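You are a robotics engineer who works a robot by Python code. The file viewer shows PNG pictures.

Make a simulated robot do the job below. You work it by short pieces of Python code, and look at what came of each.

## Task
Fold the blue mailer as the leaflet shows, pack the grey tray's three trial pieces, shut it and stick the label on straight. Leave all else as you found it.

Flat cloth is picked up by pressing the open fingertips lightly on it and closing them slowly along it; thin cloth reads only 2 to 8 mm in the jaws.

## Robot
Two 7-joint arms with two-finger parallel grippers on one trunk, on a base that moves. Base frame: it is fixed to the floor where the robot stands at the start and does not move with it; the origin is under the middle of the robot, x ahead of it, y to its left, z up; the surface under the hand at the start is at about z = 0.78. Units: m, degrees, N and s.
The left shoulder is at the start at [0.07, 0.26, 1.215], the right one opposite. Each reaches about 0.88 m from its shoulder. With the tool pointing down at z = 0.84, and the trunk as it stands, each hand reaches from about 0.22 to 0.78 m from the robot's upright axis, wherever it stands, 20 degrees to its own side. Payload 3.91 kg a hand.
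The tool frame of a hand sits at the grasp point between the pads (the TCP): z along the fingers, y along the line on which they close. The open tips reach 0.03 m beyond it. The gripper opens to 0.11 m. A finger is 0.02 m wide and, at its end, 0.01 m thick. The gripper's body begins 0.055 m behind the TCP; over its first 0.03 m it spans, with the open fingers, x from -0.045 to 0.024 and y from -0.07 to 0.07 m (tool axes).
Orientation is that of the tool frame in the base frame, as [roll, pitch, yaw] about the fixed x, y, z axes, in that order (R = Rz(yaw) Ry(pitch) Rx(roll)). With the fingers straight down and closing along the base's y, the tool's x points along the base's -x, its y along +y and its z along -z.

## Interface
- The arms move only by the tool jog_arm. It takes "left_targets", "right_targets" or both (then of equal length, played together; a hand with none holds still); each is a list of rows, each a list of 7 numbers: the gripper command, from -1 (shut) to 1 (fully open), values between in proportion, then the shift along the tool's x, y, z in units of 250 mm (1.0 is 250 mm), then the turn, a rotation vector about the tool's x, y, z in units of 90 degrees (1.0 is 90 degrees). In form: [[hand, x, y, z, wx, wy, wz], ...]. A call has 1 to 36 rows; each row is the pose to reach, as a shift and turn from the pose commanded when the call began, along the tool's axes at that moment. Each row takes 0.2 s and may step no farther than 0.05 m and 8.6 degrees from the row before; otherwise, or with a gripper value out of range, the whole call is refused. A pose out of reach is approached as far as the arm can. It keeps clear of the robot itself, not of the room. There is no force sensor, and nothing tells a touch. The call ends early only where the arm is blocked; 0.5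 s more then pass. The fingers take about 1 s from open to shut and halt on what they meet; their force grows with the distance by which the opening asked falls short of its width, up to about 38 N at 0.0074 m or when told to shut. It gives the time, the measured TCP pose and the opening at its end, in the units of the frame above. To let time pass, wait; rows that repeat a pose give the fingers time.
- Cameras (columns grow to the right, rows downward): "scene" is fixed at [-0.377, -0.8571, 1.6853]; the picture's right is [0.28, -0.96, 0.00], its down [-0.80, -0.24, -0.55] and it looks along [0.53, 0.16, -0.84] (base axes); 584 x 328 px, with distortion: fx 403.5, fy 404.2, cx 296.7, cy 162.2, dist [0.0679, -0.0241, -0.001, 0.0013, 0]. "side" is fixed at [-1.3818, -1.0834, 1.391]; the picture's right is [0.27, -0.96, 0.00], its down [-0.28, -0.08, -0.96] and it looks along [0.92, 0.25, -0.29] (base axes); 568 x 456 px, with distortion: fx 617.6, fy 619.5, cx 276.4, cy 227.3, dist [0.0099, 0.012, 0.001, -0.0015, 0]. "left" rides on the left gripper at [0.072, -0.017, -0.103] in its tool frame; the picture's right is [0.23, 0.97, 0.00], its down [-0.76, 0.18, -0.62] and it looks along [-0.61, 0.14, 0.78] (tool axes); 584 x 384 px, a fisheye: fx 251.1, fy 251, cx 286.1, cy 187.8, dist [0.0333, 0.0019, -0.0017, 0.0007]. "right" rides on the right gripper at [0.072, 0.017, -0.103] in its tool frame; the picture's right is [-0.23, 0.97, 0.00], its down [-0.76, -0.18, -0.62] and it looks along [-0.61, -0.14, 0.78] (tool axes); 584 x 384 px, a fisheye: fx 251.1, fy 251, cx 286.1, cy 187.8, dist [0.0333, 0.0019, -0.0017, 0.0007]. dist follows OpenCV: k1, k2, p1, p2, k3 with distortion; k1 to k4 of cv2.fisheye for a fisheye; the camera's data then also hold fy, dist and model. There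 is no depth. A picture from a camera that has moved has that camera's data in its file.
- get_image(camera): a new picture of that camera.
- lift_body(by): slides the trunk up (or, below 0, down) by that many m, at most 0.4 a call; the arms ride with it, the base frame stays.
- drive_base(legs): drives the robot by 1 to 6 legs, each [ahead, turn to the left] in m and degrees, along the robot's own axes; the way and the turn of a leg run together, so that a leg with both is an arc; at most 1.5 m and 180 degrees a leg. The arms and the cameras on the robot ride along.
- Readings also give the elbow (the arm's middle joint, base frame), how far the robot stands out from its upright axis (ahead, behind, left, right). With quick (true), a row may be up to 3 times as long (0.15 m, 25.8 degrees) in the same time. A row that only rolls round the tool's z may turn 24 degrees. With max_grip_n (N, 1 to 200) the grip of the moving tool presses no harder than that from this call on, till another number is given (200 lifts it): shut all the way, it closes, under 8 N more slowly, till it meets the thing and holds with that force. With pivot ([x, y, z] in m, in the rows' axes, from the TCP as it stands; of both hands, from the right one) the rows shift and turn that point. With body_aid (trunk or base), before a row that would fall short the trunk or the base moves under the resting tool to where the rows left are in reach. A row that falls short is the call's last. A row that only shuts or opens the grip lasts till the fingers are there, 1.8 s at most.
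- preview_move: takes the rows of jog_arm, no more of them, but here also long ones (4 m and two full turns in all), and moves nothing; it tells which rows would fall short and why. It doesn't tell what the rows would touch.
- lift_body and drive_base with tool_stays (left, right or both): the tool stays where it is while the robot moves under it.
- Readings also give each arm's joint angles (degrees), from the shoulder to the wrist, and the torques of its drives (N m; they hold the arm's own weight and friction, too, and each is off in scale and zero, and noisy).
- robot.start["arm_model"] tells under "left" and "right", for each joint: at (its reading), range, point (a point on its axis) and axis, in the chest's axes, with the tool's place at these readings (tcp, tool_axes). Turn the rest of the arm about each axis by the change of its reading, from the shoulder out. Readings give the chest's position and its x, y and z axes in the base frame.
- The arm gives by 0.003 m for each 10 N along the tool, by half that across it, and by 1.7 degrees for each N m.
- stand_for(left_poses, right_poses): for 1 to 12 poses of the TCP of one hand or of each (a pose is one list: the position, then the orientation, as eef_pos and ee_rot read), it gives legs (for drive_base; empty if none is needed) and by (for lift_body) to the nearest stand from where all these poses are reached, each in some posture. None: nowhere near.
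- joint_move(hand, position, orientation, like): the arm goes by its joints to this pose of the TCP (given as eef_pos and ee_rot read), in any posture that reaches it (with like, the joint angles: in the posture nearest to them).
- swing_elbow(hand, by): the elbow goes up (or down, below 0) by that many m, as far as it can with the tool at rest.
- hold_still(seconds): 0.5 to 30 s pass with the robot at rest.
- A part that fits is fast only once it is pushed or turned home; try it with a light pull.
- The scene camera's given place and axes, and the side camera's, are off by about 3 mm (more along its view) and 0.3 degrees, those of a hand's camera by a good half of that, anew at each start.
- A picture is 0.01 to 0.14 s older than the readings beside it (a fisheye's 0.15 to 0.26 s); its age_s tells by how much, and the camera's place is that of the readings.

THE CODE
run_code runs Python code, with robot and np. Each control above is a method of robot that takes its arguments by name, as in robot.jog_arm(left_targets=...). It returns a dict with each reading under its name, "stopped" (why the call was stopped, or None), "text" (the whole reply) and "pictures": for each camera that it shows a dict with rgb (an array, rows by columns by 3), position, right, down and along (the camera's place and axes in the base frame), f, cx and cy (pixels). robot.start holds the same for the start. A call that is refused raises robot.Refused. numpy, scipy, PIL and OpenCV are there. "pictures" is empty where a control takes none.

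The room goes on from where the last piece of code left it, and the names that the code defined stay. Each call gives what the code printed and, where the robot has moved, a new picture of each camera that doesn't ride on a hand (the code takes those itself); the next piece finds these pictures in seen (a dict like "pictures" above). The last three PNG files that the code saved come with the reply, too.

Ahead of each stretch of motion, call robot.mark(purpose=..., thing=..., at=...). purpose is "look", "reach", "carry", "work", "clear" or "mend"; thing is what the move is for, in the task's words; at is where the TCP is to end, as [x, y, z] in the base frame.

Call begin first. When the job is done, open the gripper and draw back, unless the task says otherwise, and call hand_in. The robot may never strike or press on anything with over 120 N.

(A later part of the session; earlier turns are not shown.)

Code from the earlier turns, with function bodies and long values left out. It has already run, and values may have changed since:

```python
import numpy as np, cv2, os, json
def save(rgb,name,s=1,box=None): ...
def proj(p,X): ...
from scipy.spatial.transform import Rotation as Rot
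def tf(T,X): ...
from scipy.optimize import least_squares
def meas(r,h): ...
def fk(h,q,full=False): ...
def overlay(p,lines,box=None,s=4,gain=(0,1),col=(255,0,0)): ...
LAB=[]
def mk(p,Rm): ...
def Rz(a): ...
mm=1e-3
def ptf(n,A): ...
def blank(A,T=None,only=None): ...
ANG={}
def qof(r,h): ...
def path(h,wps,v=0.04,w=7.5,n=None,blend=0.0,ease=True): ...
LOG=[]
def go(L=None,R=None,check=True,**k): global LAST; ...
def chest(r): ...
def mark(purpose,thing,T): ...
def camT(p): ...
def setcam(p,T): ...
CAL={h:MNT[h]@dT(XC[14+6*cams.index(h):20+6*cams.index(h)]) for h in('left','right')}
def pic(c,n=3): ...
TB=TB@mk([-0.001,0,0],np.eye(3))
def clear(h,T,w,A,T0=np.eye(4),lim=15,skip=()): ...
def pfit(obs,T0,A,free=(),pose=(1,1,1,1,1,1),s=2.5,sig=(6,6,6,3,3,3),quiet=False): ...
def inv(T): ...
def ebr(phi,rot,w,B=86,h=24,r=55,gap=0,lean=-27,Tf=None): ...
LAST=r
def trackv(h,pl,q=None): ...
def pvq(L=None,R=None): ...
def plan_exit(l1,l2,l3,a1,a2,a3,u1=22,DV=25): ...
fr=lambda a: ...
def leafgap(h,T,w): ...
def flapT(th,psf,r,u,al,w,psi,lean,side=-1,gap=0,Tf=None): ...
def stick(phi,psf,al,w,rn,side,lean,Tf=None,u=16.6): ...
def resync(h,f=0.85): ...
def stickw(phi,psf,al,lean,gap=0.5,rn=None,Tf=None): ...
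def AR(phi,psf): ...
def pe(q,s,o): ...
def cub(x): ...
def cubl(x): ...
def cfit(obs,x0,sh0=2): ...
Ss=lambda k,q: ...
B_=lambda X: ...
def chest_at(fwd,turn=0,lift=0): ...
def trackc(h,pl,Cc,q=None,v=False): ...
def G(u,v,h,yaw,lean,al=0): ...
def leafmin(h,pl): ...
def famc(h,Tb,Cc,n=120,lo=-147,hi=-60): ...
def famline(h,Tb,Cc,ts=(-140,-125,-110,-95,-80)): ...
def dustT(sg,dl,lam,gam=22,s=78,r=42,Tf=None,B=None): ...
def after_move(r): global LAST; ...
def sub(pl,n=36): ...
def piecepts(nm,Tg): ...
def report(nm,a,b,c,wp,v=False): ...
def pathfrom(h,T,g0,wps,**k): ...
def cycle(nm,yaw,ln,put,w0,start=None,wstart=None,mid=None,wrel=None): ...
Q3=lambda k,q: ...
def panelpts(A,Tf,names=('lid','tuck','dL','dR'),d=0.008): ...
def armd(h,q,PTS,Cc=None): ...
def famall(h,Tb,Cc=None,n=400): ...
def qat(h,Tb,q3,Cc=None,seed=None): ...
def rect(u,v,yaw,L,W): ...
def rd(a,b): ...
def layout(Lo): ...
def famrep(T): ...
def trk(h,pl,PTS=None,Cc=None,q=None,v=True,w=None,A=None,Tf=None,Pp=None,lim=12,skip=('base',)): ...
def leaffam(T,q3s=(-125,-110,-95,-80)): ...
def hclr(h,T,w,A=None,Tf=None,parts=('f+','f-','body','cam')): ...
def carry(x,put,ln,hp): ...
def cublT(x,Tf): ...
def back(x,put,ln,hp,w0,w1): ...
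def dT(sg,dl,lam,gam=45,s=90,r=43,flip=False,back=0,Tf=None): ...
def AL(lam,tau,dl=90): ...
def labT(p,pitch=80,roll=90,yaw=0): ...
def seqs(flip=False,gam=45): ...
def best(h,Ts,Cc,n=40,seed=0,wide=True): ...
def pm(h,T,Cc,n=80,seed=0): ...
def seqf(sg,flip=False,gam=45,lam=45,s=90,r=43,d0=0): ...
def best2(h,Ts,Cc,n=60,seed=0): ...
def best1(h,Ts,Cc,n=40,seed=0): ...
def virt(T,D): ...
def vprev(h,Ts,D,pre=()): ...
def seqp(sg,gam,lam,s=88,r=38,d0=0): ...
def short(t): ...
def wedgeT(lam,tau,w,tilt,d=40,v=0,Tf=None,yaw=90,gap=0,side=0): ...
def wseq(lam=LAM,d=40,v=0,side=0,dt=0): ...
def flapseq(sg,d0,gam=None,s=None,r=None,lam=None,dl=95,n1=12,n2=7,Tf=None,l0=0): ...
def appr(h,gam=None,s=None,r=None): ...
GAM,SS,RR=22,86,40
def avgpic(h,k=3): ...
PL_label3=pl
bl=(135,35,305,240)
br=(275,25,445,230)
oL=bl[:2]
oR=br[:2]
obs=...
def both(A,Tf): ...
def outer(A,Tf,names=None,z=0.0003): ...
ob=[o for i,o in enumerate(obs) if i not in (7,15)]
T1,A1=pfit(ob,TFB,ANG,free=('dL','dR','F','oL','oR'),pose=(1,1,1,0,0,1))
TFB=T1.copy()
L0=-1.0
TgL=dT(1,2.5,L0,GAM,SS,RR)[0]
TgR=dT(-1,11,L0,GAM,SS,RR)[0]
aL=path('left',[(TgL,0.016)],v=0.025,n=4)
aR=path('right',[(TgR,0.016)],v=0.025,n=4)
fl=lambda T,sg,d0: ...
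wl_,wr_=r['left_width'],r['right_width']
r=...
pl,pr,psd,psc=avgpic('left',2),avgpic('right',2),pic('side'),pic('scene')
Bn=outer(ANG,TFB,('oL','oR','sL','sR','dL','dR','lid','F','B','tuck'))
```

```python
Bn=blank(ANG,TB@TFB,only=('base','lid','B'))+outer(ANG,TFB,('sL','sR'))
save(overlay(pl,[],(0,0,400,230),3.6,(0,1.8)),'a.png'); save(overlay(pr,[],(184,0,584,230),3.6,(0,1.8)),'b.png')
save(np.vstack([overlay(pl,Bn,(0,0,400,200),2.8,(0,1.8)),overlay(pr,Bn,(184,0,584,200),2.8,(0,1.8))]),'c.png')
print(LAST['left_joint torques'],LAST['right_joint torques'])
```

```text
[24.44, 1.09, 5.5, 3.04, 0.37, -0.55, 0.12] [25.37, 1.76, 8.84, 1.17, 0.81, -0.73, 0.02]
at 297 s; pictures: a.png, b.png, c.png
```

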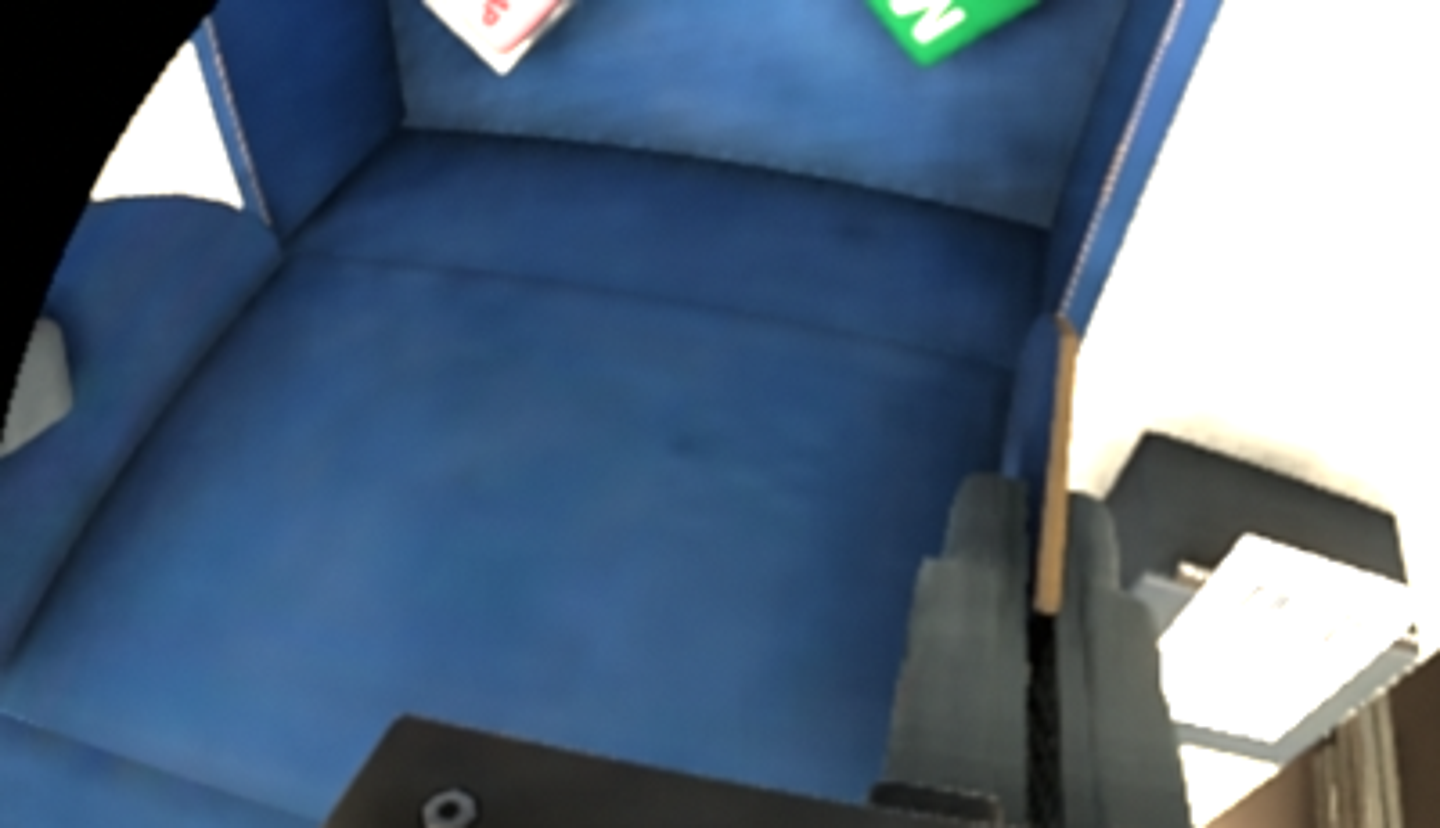

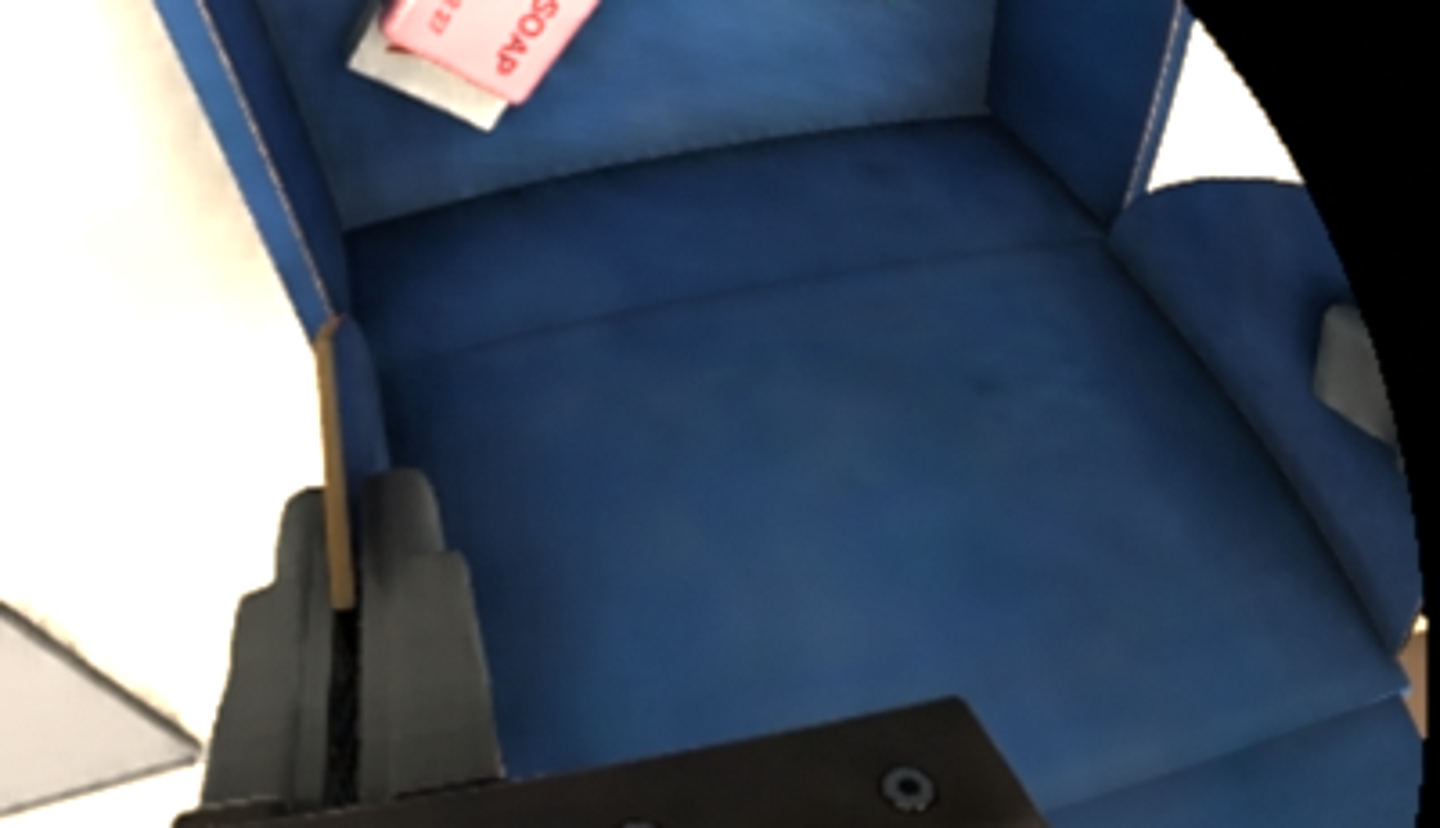

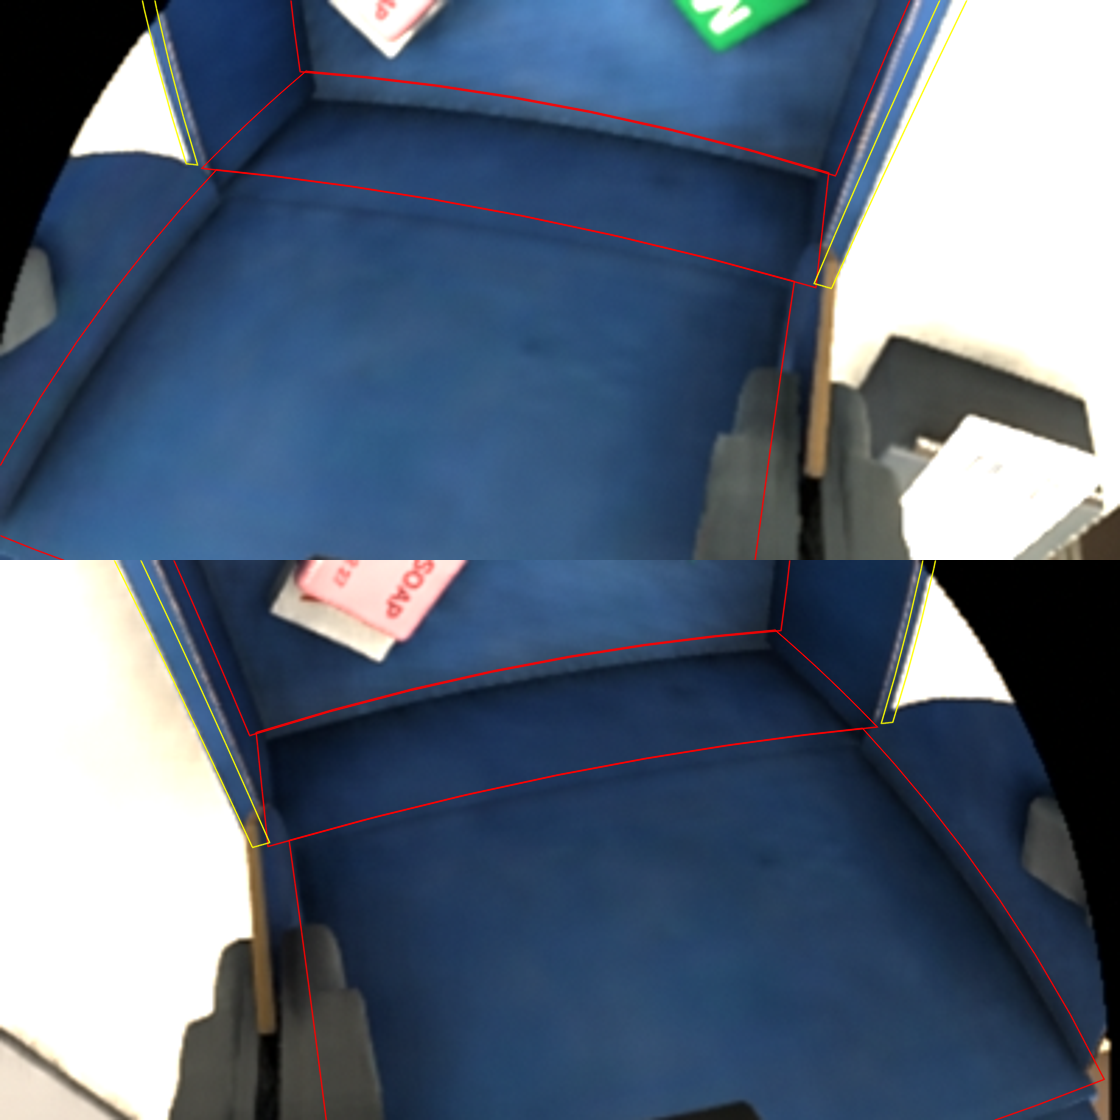

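```python
def fingl(h,w=0.0024):
    T=meas(LAST,h); out=[]
    for s in(1,-1):
        y0,y1=s*w/2,s*(w/2+.0095)
        for y in (y0,y1): out.append(tf(T,np.array([[-.01,y,-.02],[-.01,y,.03],[.01,y,.03],[.01,y,-.02]])))
    return [(L,(0,255,0)) for L in out]
Bn=blank(ANG,TB@TFB,only=('lid','B','dL','dR'))
a=overlay(pl,Bn+fingl('right'),(0,20,130,210),5,(0,1.8)); b=overlay(pr,Bn+fingl('left'),(454,20,584,210),5,(0,1.8))
save(np.hstack([a,b]),'a.png')
Bs=outer(ANG,TFB,('oL','oR','sL','sR','dL','dR','lid','F','B','tuck'))
save(np.hstack([overlay(psc,[],(170,60,280,150),6.5,(0,1.4)),overlay(psc,Bs,(170,60,280,150),6.5,(0,1.4))]),'b.png')
for p,h in((pl,'left'),(pr,'right')):
    d=inv(meas(LAST,h))@p['tool']; print(h,(d[:3,3]*1e3).round(1),np.degrees(Rot.from_matrix(d[:3,:3]).as_rotvec()).round(2))
```

```text
left [-0.4 -0.1  0.2] [ 0.03 -0.05 -0.07]
right [-0.1 -0.3 -0. ] [-0.02  0.   -0.08]
at 297 s; pictures: a.png, b.png
```

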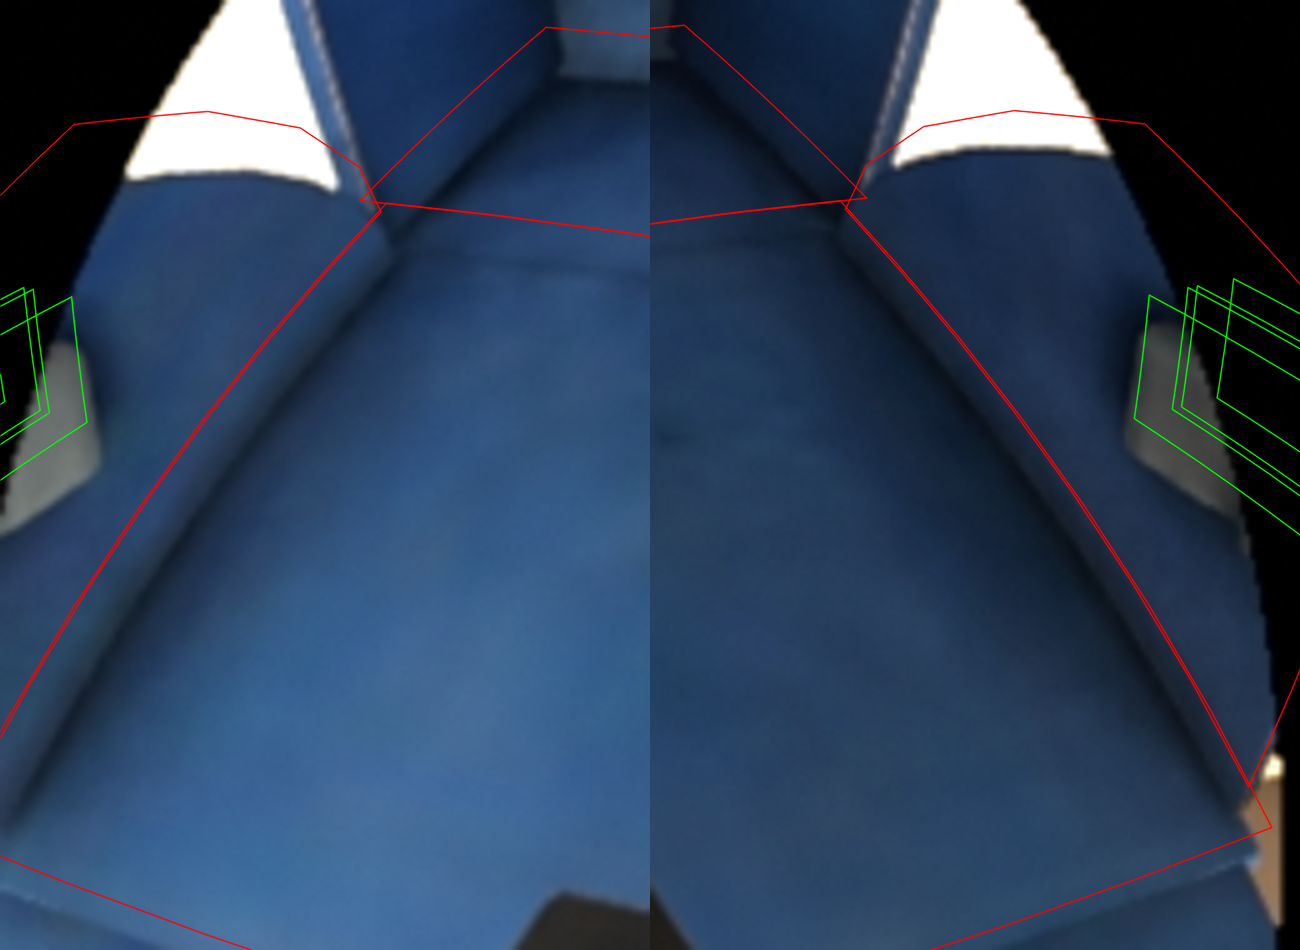

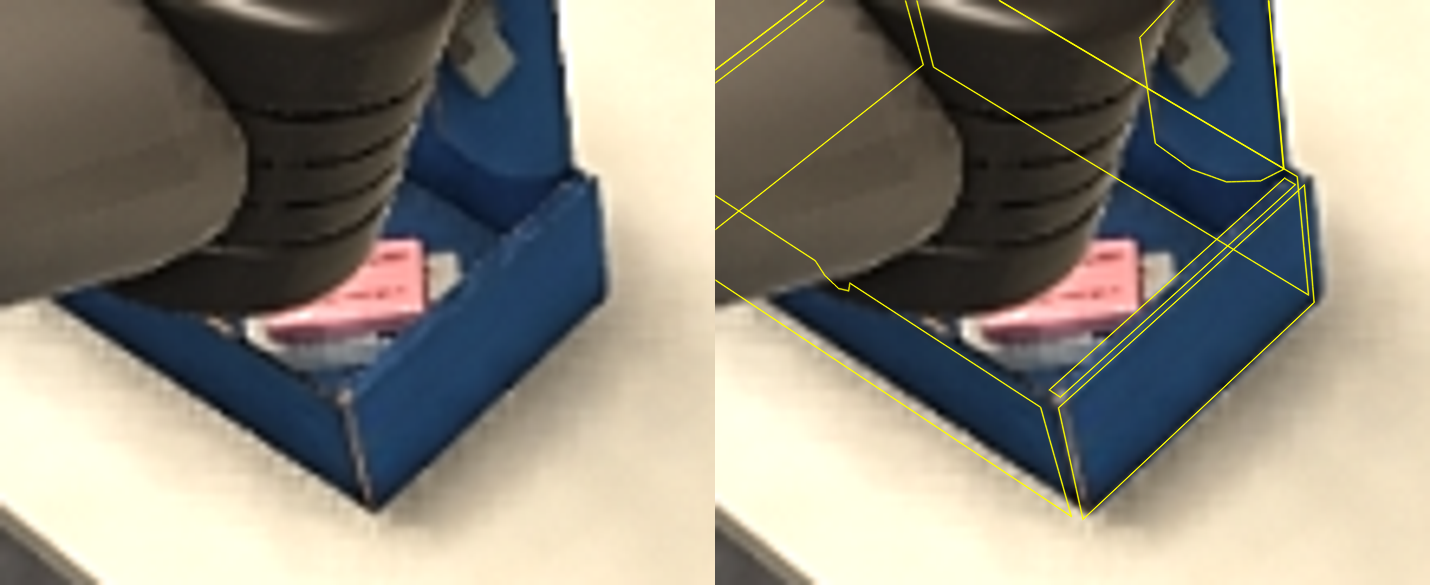

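```python
for h in('left','right'):
    raw=robot.get_image(camera=h)['pictures'][h]
    Tr=mk(raw['position'],np.c_[raw['right'],raw['down'],raw['along']]); Tm=meas(LAST,h)@CAL[h]
    d=inv(Tr)@Tm; print(h,(d[:3,3]*1e3).round(1),np.degrees(Rot.from_matrix(d[:3,:3]).as_rotvec()).round(2),{k:v for k,v in raw.items() if k!='rgb'})
```

```text
left [0.7 0.1 2.1] [-0.03  0.13  0.23] {'position': array([ 0.2774, -0.2989,  1.0427]), 'right': array([ 0.0649,  0.9944, -0.0843]), 'down': array([0.5189, 0.0385, 0.854 ]), 'along': array([ 0.8524, -0.0991, -0.5134]), 'f': 251.1, 'cx': 286.1, 'cy': 187.8, 'fy': 251.0, 'dist': array([ 0.0333,  0.0019, -0.0017,  0.0007]), 'model': 'fisheye', 'age_s': 0.221}
right [ 2.1  0.8 -1.6] [-0.41 -0.13  0.23] {'position': array([ 0.2193, -0.4505,  1.0425]), 'right': array([0.6088, 0.7894, 0.0793]), 'down': array([ 0.3655, -0.3678,  0.8551]), 'along': array([ 0.7041, -0.4916, -0.5124]), 'f': 251.1, 'cx': 286.1, 'cy': 187.8, 'fy': 251.0, 'dist': array([ 0.0333,  0.0019, -0.0017,  0.0007]), 'model': 'fisheye', 'age_s': 0.201}
at 297 s; pictures: none, as the robot has not moved
```

```python
print(np.round([B_(p) for p in LAB],1) if not isinstance(LAB,dict) else {k:B_(v) for k,v in LAB.items()})
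LP=np.array(list(LAB.values())) if isinstance(LAB,dict) else np.array(LAB)
Ll=[np.vstack([LP,LP[:1]])]
save(np.hstack([overlay(pl,Ll,(300,100,420,230),6,(0,1.0)),overlay(PL_label3,Ll,(320,0,520,130),6,(0,1.0))]),'a.png')
for r_,c_ in LOG[-4:]:
    for h in('left','right'):
        Tm=meas(r_,h); Tk=chest(r_)@fk(h,qof(r_,h)); d=Tk@inv(Tm)
        print(r_['time_s'],h,(TB[:3,:3].T@(Tk[:3,3]-Tm[:3,3])*1e3).round(1),np.degrees(TB[:3,:3].T@Rot.from_matrix(d[:3,:3]).as_rotvec()).round(2),r_[h+'_joint torques'])
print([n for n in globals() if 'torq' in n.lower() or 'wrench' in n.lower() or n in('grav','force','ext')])
```

```text
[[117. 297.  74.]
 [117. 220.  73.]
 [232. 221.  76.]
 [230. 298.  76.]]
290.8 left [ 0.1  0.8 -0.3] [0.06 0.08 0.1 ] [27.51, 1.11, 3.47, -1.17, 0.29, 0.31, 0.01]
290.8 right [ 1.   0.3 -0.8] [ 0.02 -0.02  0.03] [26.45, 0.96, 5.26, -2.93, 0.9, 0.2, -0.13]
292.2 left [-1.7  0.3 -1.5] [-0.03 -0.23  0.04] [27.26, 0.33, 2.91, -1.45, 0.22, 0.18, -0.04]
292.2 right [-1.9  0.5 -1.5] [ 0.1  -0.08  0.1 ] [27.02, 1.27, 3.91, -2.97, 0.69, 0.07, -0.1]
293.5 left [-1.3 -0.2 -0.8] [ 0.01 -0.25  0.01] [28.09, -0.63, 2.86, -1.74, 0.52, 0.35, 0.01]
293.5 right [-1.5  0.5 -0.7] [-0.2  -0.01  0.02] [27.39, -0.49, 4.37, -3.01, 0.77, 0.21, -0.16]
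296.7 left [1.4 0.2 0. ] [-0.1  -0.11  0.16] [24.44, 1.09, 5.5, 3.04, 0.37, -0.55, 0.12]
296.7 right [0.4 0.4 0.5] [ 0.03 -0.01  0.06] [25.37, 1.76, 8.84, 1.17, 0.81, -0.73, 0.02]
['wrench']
at 297 s; pictures: a.png
```

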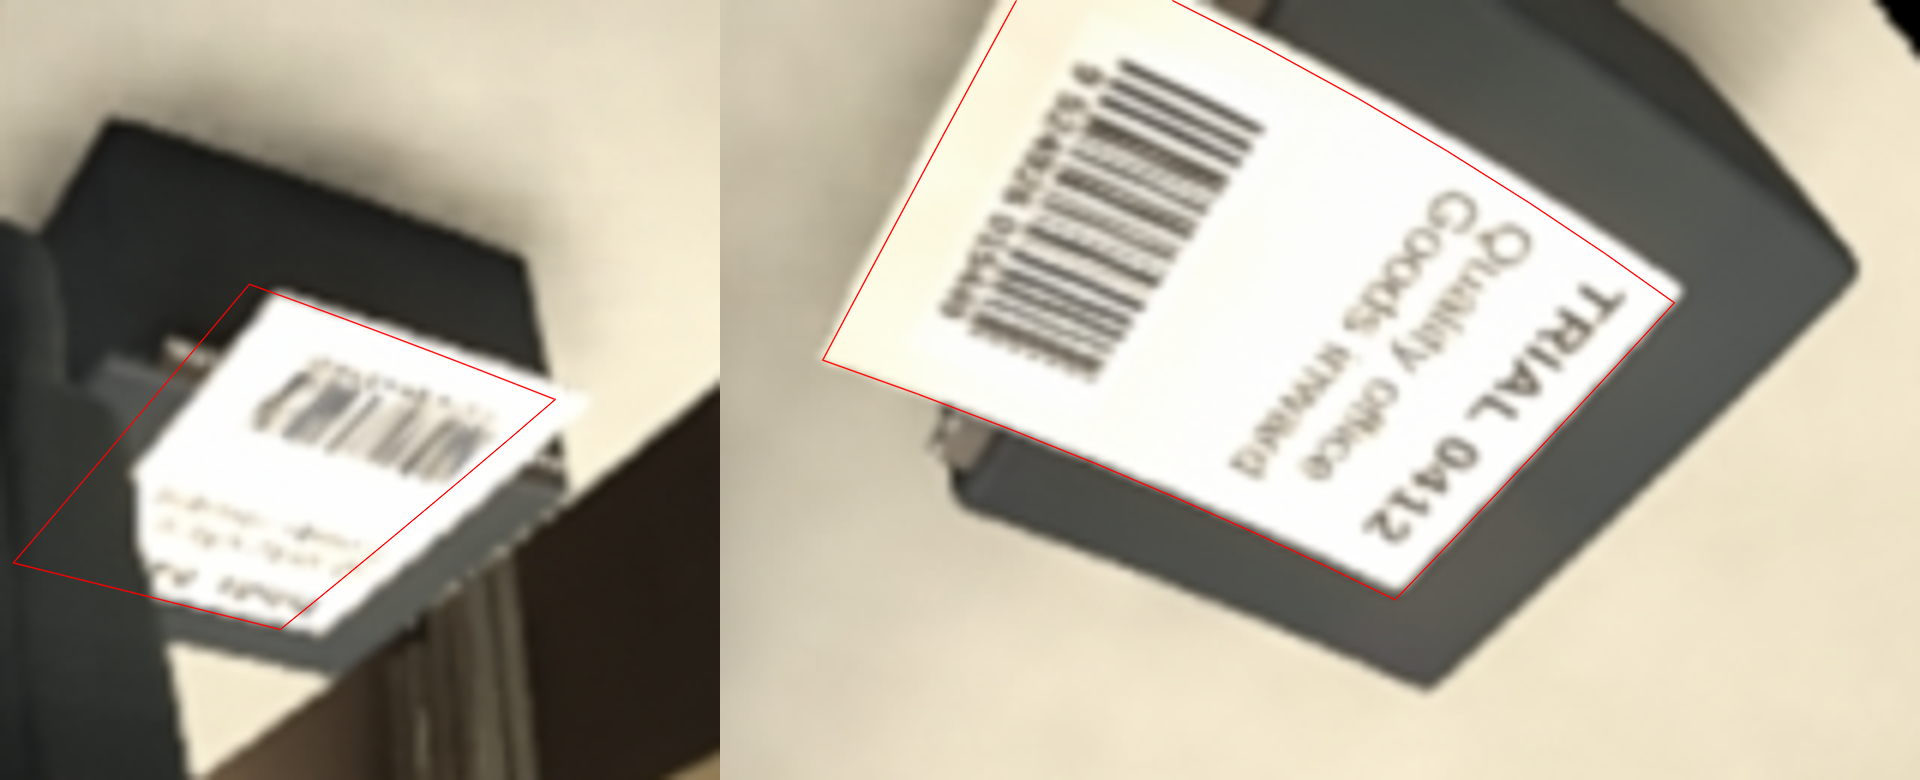

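```python
def fingpt(h,s,x):
    return tf(meas(LAST,h),np.array([[x,s*(0.0012+0.0095),0.03]]))[0]
# inner finger of each hand: right hand +y, left hand -y
for h,s in(('right',1),('left',-1)):
    for x in(.01,-.01): print(h,x,B_(fingpt(h,s,x)),proj(pl if h=='right' else pr,fingpt(h,s,x)[None])[0].round(1))
def fitall():
    # unknown: turn of each camera about its TCP (3+3), box shift u,v,h,yaw
    oL_=[('base',(76.1,-111.8,2.6),(403,128)),('base',(76.1,111.8,2.6),(1047,230)),('lid',(151.5,-109.1,2.6),(285,253))]
    oR_=[('base',(76.1,-111.8,2.6),(346,232)),('base',(76.1,111.8,2.6),(988,114)),('lid',(151.5,109.1,2.6),(1110,238)),('lid',(299.5,109.5,2.6),(1408,690))]
    fix=[(pl,0,LP[1],(300+276/6,100+289/6)),(pl,0,LP[0],(300+590/6,100+400/6)),(pl,0,LP[3],(300+320/6,100+634/6))]
    def res(x):
        out=[]; cams=[]; Dh=[]
        for i,(p,h) in enumerate(((pl,'left'),(pr,'right'))):
            Tm=meas(LAST,h); D=Tm@mk([0,0,0],Rot.from_rotvec(np.radians(x[3*i:3*i+3])).as_matrix())@inv(Tm); cams.append(setcam(p,D@camT(p))); Dh.append(D)
        Tf=TFB@mk(x[6:9]*mm,Rz(x[9])); A=dict(ANG,lid=ANG['lid']+x[10])
        for c,o,org in((cams[0],oL_,0),(cams[1],oR_,184)):
            for n,P,q in o: out+=list(proj(c,tf(TB@Tf@ptf(n,A),np.array([P])*mm))[0]-((np.array(q)+.5)/3.6-.5+[org,0]))
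        for p,i,X,q in fix: out+=list((proj(cams[i],X[None])[0]-q)*.6)
        out+=list(proj(cams[0],tf(Dh[1],fingpt('right',1,-.01)[None]))[0]-(102/5,20+468/5))
        out+=list(proj(cams[1],tf(Dh[0],fingpt('left',-1,-.01)[None]))[0]-(454+(1125-650)/5,20+450/5))
        return np.r_[out,x[:6]/2,x[6:8]/4,x[8]/1,x[9]/1.5,x[10]/1]
    s=least_squares(res,np.zeros(11),loss='soft_l1'); print(s.x.round(1)); print(s.fun.round(1)); return s.x
xx=fitall()
```

```text
right 0.01 [ 45. -71. 161.] [13.8 78.9]
right -0.01 [ 64. -71. 168.] [ 16.9 104. ]
left 0.01 [ 33. 120. 161.] [553.3  78.5]
left -0.01 [ 52. 122. 168.] [550.4 103.2]
[ 0.4  1.1  2.5  0.2  1.  -1.4 -0.5 -1.1  0.   0.1 -0.2]
[ 0.7  0.2 -0.2 -1.1 -0.1  0.4  0.4 -1.7 -0.3  0.2 -0.9  0.5  0.5  0.4
 -1.2 -0.2 -1.3 -0.8 -0.7  0.2  0.9 -0.4  0.  -1.   0.2  0.6  1.2  0.1
  0.5 -0.7 -0.1 -0.3  0.   0.1 -0.2]
at 297 s; pictures: none, as the robot has not moved
```

```python
DL,DR=98.5,97.5
st=[(0.6,1),(1,5),(1,11),(1,17),(1,22)]
tL=[(dT(1,95+(DL-95)*a,l,GAM,SS,RR)[0],0.) for a,l in st]; tR=[(dT(-1,95+(DR-95)*a,l,GAM,SS,RR)[0],0.) for a,l in st]
rest=[(dT(1,DL,l,GAM,SS,RR)[0],0.) for l in (27,33,39,44,47)],[(dT(-1,DR,l,GAM,SS,RR)[0],0.) for l in (27,33,39,44,47)]
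print(short(pvq(tL+rest[0],tR+rest[1])))
mark('work','lid',rest[1][-1][0])
R0=LAST
r=go(tL,tR)
ANG.update(lid=22+90-ANG['B'])
pl,pr,psd,psc=avgpic('left',2),avgpic('right',2),pic('side'),pic('scene')
Bn=outer(ANG,TFB,('oL','oR','sL','sR','dL','dR','lid','F','B','tuck'))
save(np.hstack([overlay(pl,[],(210,0,380,200),4.4,(0,1.6)),overlay(pr,[],(200,0,370,200),4.4,(0,1.6))]),'a.png')
save(np.hstack([overlay(pl,[],(20,0,190,200),4.4,(0,1.8)),overlay(pr,[],(390,0,560,200),4.4,(0,1.8))]),'b.png')
save(np.hstack([overlay(psd,[],(130,110,300,280),4.2,(0,1.4)),overlay(psd,Bn,(130,110,300,280),4.2,(0,1.4))]),'c.png')
print(r['left_joint torques'],r['right_joint torques'])
```

```text
ok
preview: every row is in reach
t 298.3 stopped None chest z 1.3917
  left cmd [-10.  123.7 163.7] err [0.3 0.4 0.1] rot [-0.   0.1 -0. ] w 0.0024 q [ 56.  16. -87.  86. -44. -71. 138.]
  right cmd [  2.7 -82.1 163.7] err [-0.9  0.4  0.1] rot [-0.1 -0.   0.2] w 0.0023 q [ 61.  22. -96.  89. -33. -62. 130.]
[19.69, 1.17, 5.93, 2.84, 0.51, -0.63, 0.16] [21.57, 2.26, 9.87, 1.7, 1.28, -1.29, 0.03]
at 298 s; pictures: scene, side, a.png, b.png, c.png
```

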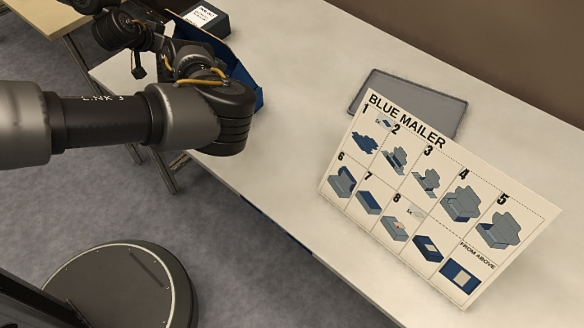

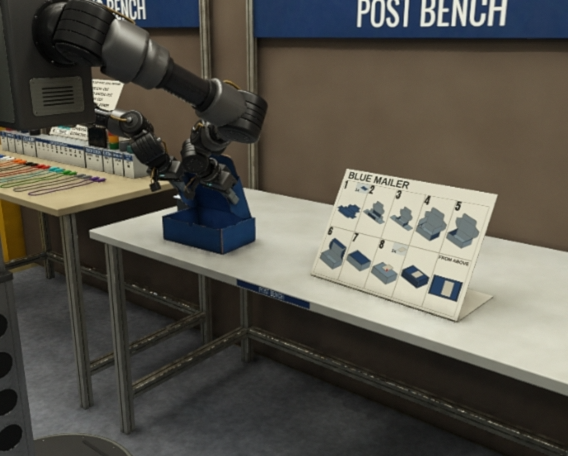

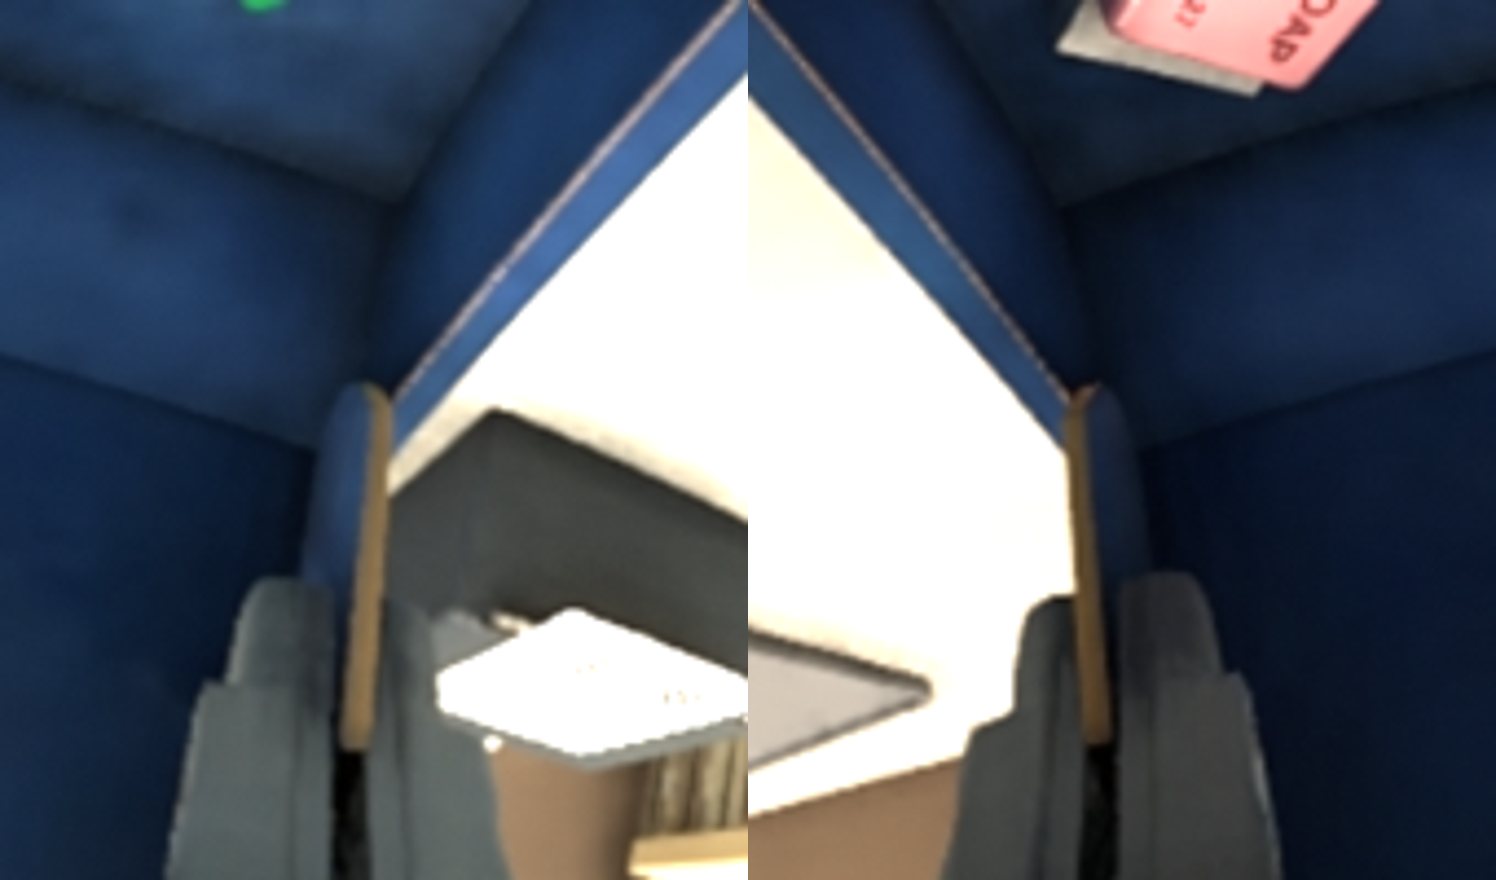

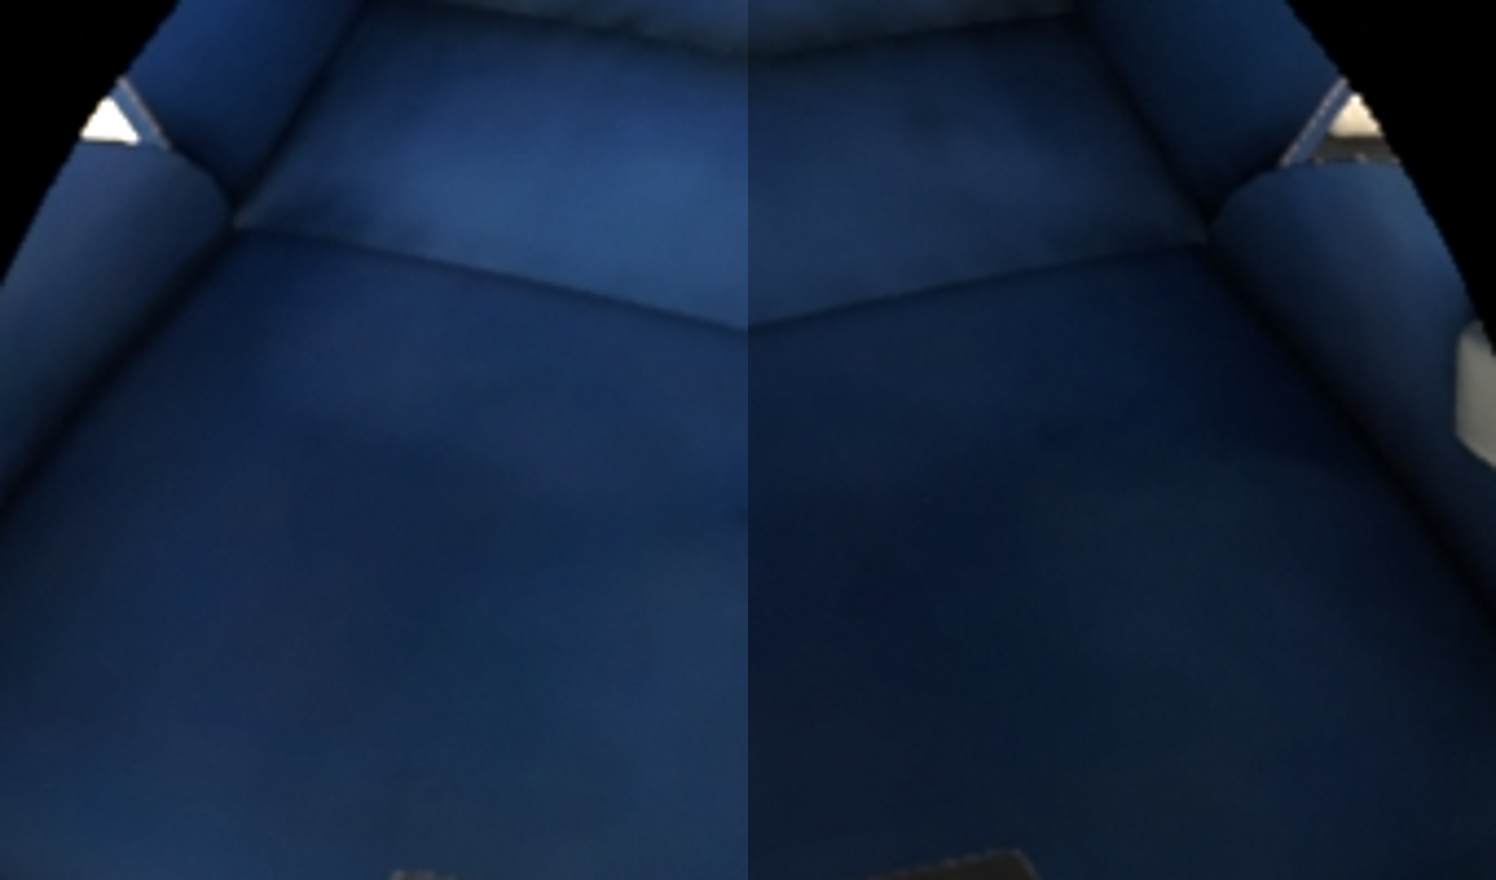

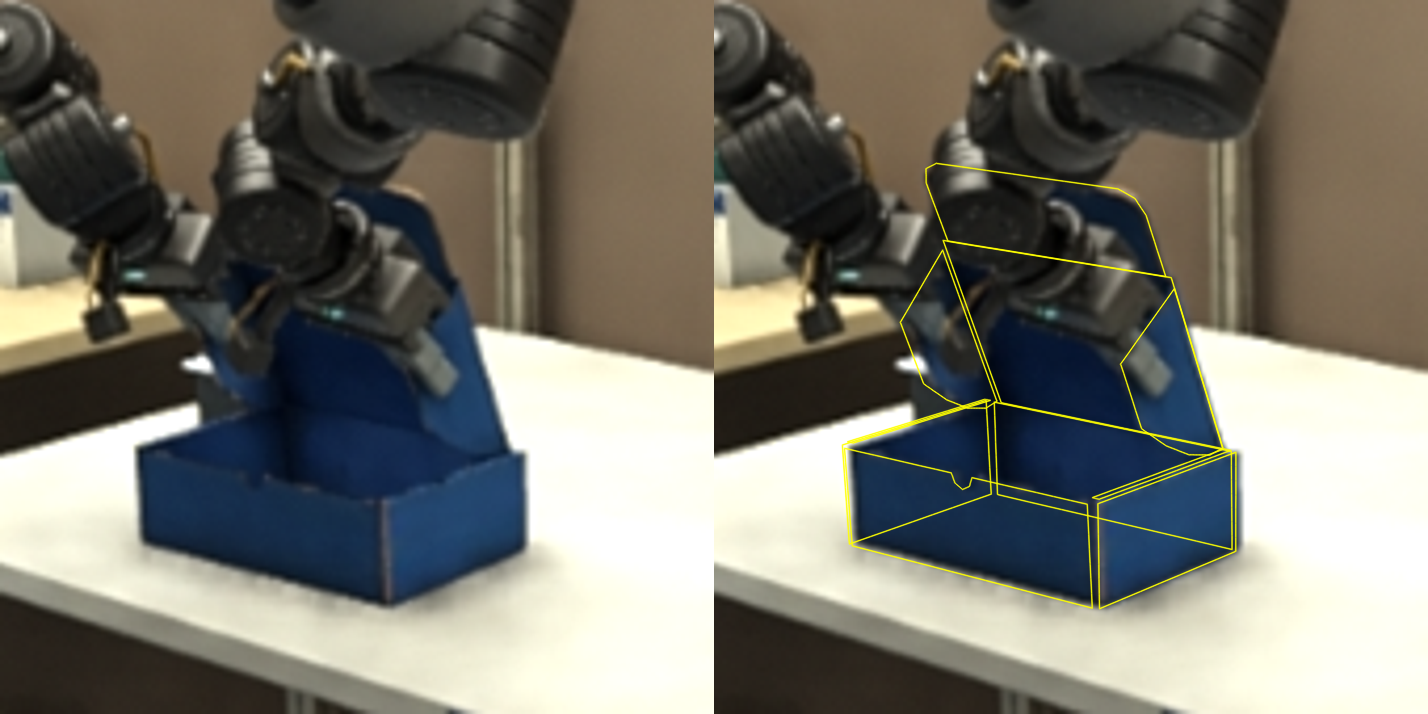

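```python
LAM=50
st=[(0,25),(0,31),(0,37),(.1,43),(.6,48),(1,LAM)]
tL=[(dT(1,DL+(93-DL)*a,l,GAM,SS,RR)[0],0.) for a,l in st]; tR=[(dT(-1,DR+(92-DR)*a,l,GAM,SS,RR)[0],0.) for a,l in st]
bk=lambda sg,d:[(dT(sg,d,LAM,GAM,SS,RR,back=b)[0],0.018) for b in (0,25,50)]
print(short(pvq(tL+bk(1,93),tR+bk(-1,92))))
Aend=AL(LAM,0)
print(clear('left',tL[-1][0],0.018,Aend,TFB,lim=14),'|',clear('right',tR[-1][0],0.018,Aend,TFB,lim=14))
r=go(tL,tR)
ANG.update(lid=LAM+90-ANG['B'],dL=90,dR=90)
pl,pr,psd,psc=avgpic('left',2),avgpic('right',2),pic('side'),pic('scene')
Bn=outer(ANG,TFB,('oL','oR','sL','sR','dL','dR','lid','F','B','tuck'))
save(np.hstack([overlay(pl,[],(210,0,380,200),4.4,(0,1.6)),overlay(pr,[],(200,0,370,200),4.4,(0,1.6))]),'a.png')
save(np.hstack([overlay(psd,[],(130,110,300,280),4.2,(0,1.4)),overlay(psd,Bn,(130,110,300,280),4.2,(0,1.4))]),'c.png')
print(r['left_joint torques'],r['right_joint torques'])
```

```text
ok
f+/oL:13.6 f+/sL:11.7 f+/iL:13.7 f+/dL:4.4 f-/dL:9.4 | f+/dR:8.9 f-/oR:13.8 f-/sR:11.9 f-/iR:13.9 f-/dR:5.6
preview: every row is in reach
t 300.2 stopped None chest z 1.3914
  left cmd [-40.7 126.7 111.1] err [-0.8  1.8  0.2] rot [-0.  -0.1 -0.2] w 0.0024 q [  66.   -0. -146.   79.   -4.  -86.  154.]
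  right cmd [-27.2 -88.8 111.1] err [ 0.7 -0.5  0.5] rot [-0.3 -0.1  0.1] w 0.0023 q [  58.    9. -147.   74.   60.  -70.   90.]
[19.41, -0.59, 3.19, 0.57, 0.51, -0.8, 0.17] [19.28, 1.91, 6.16, 0.02, 1.93, -0.6, 0.06]
at 300 s; pictures: scene, side, a.png, c.png
```

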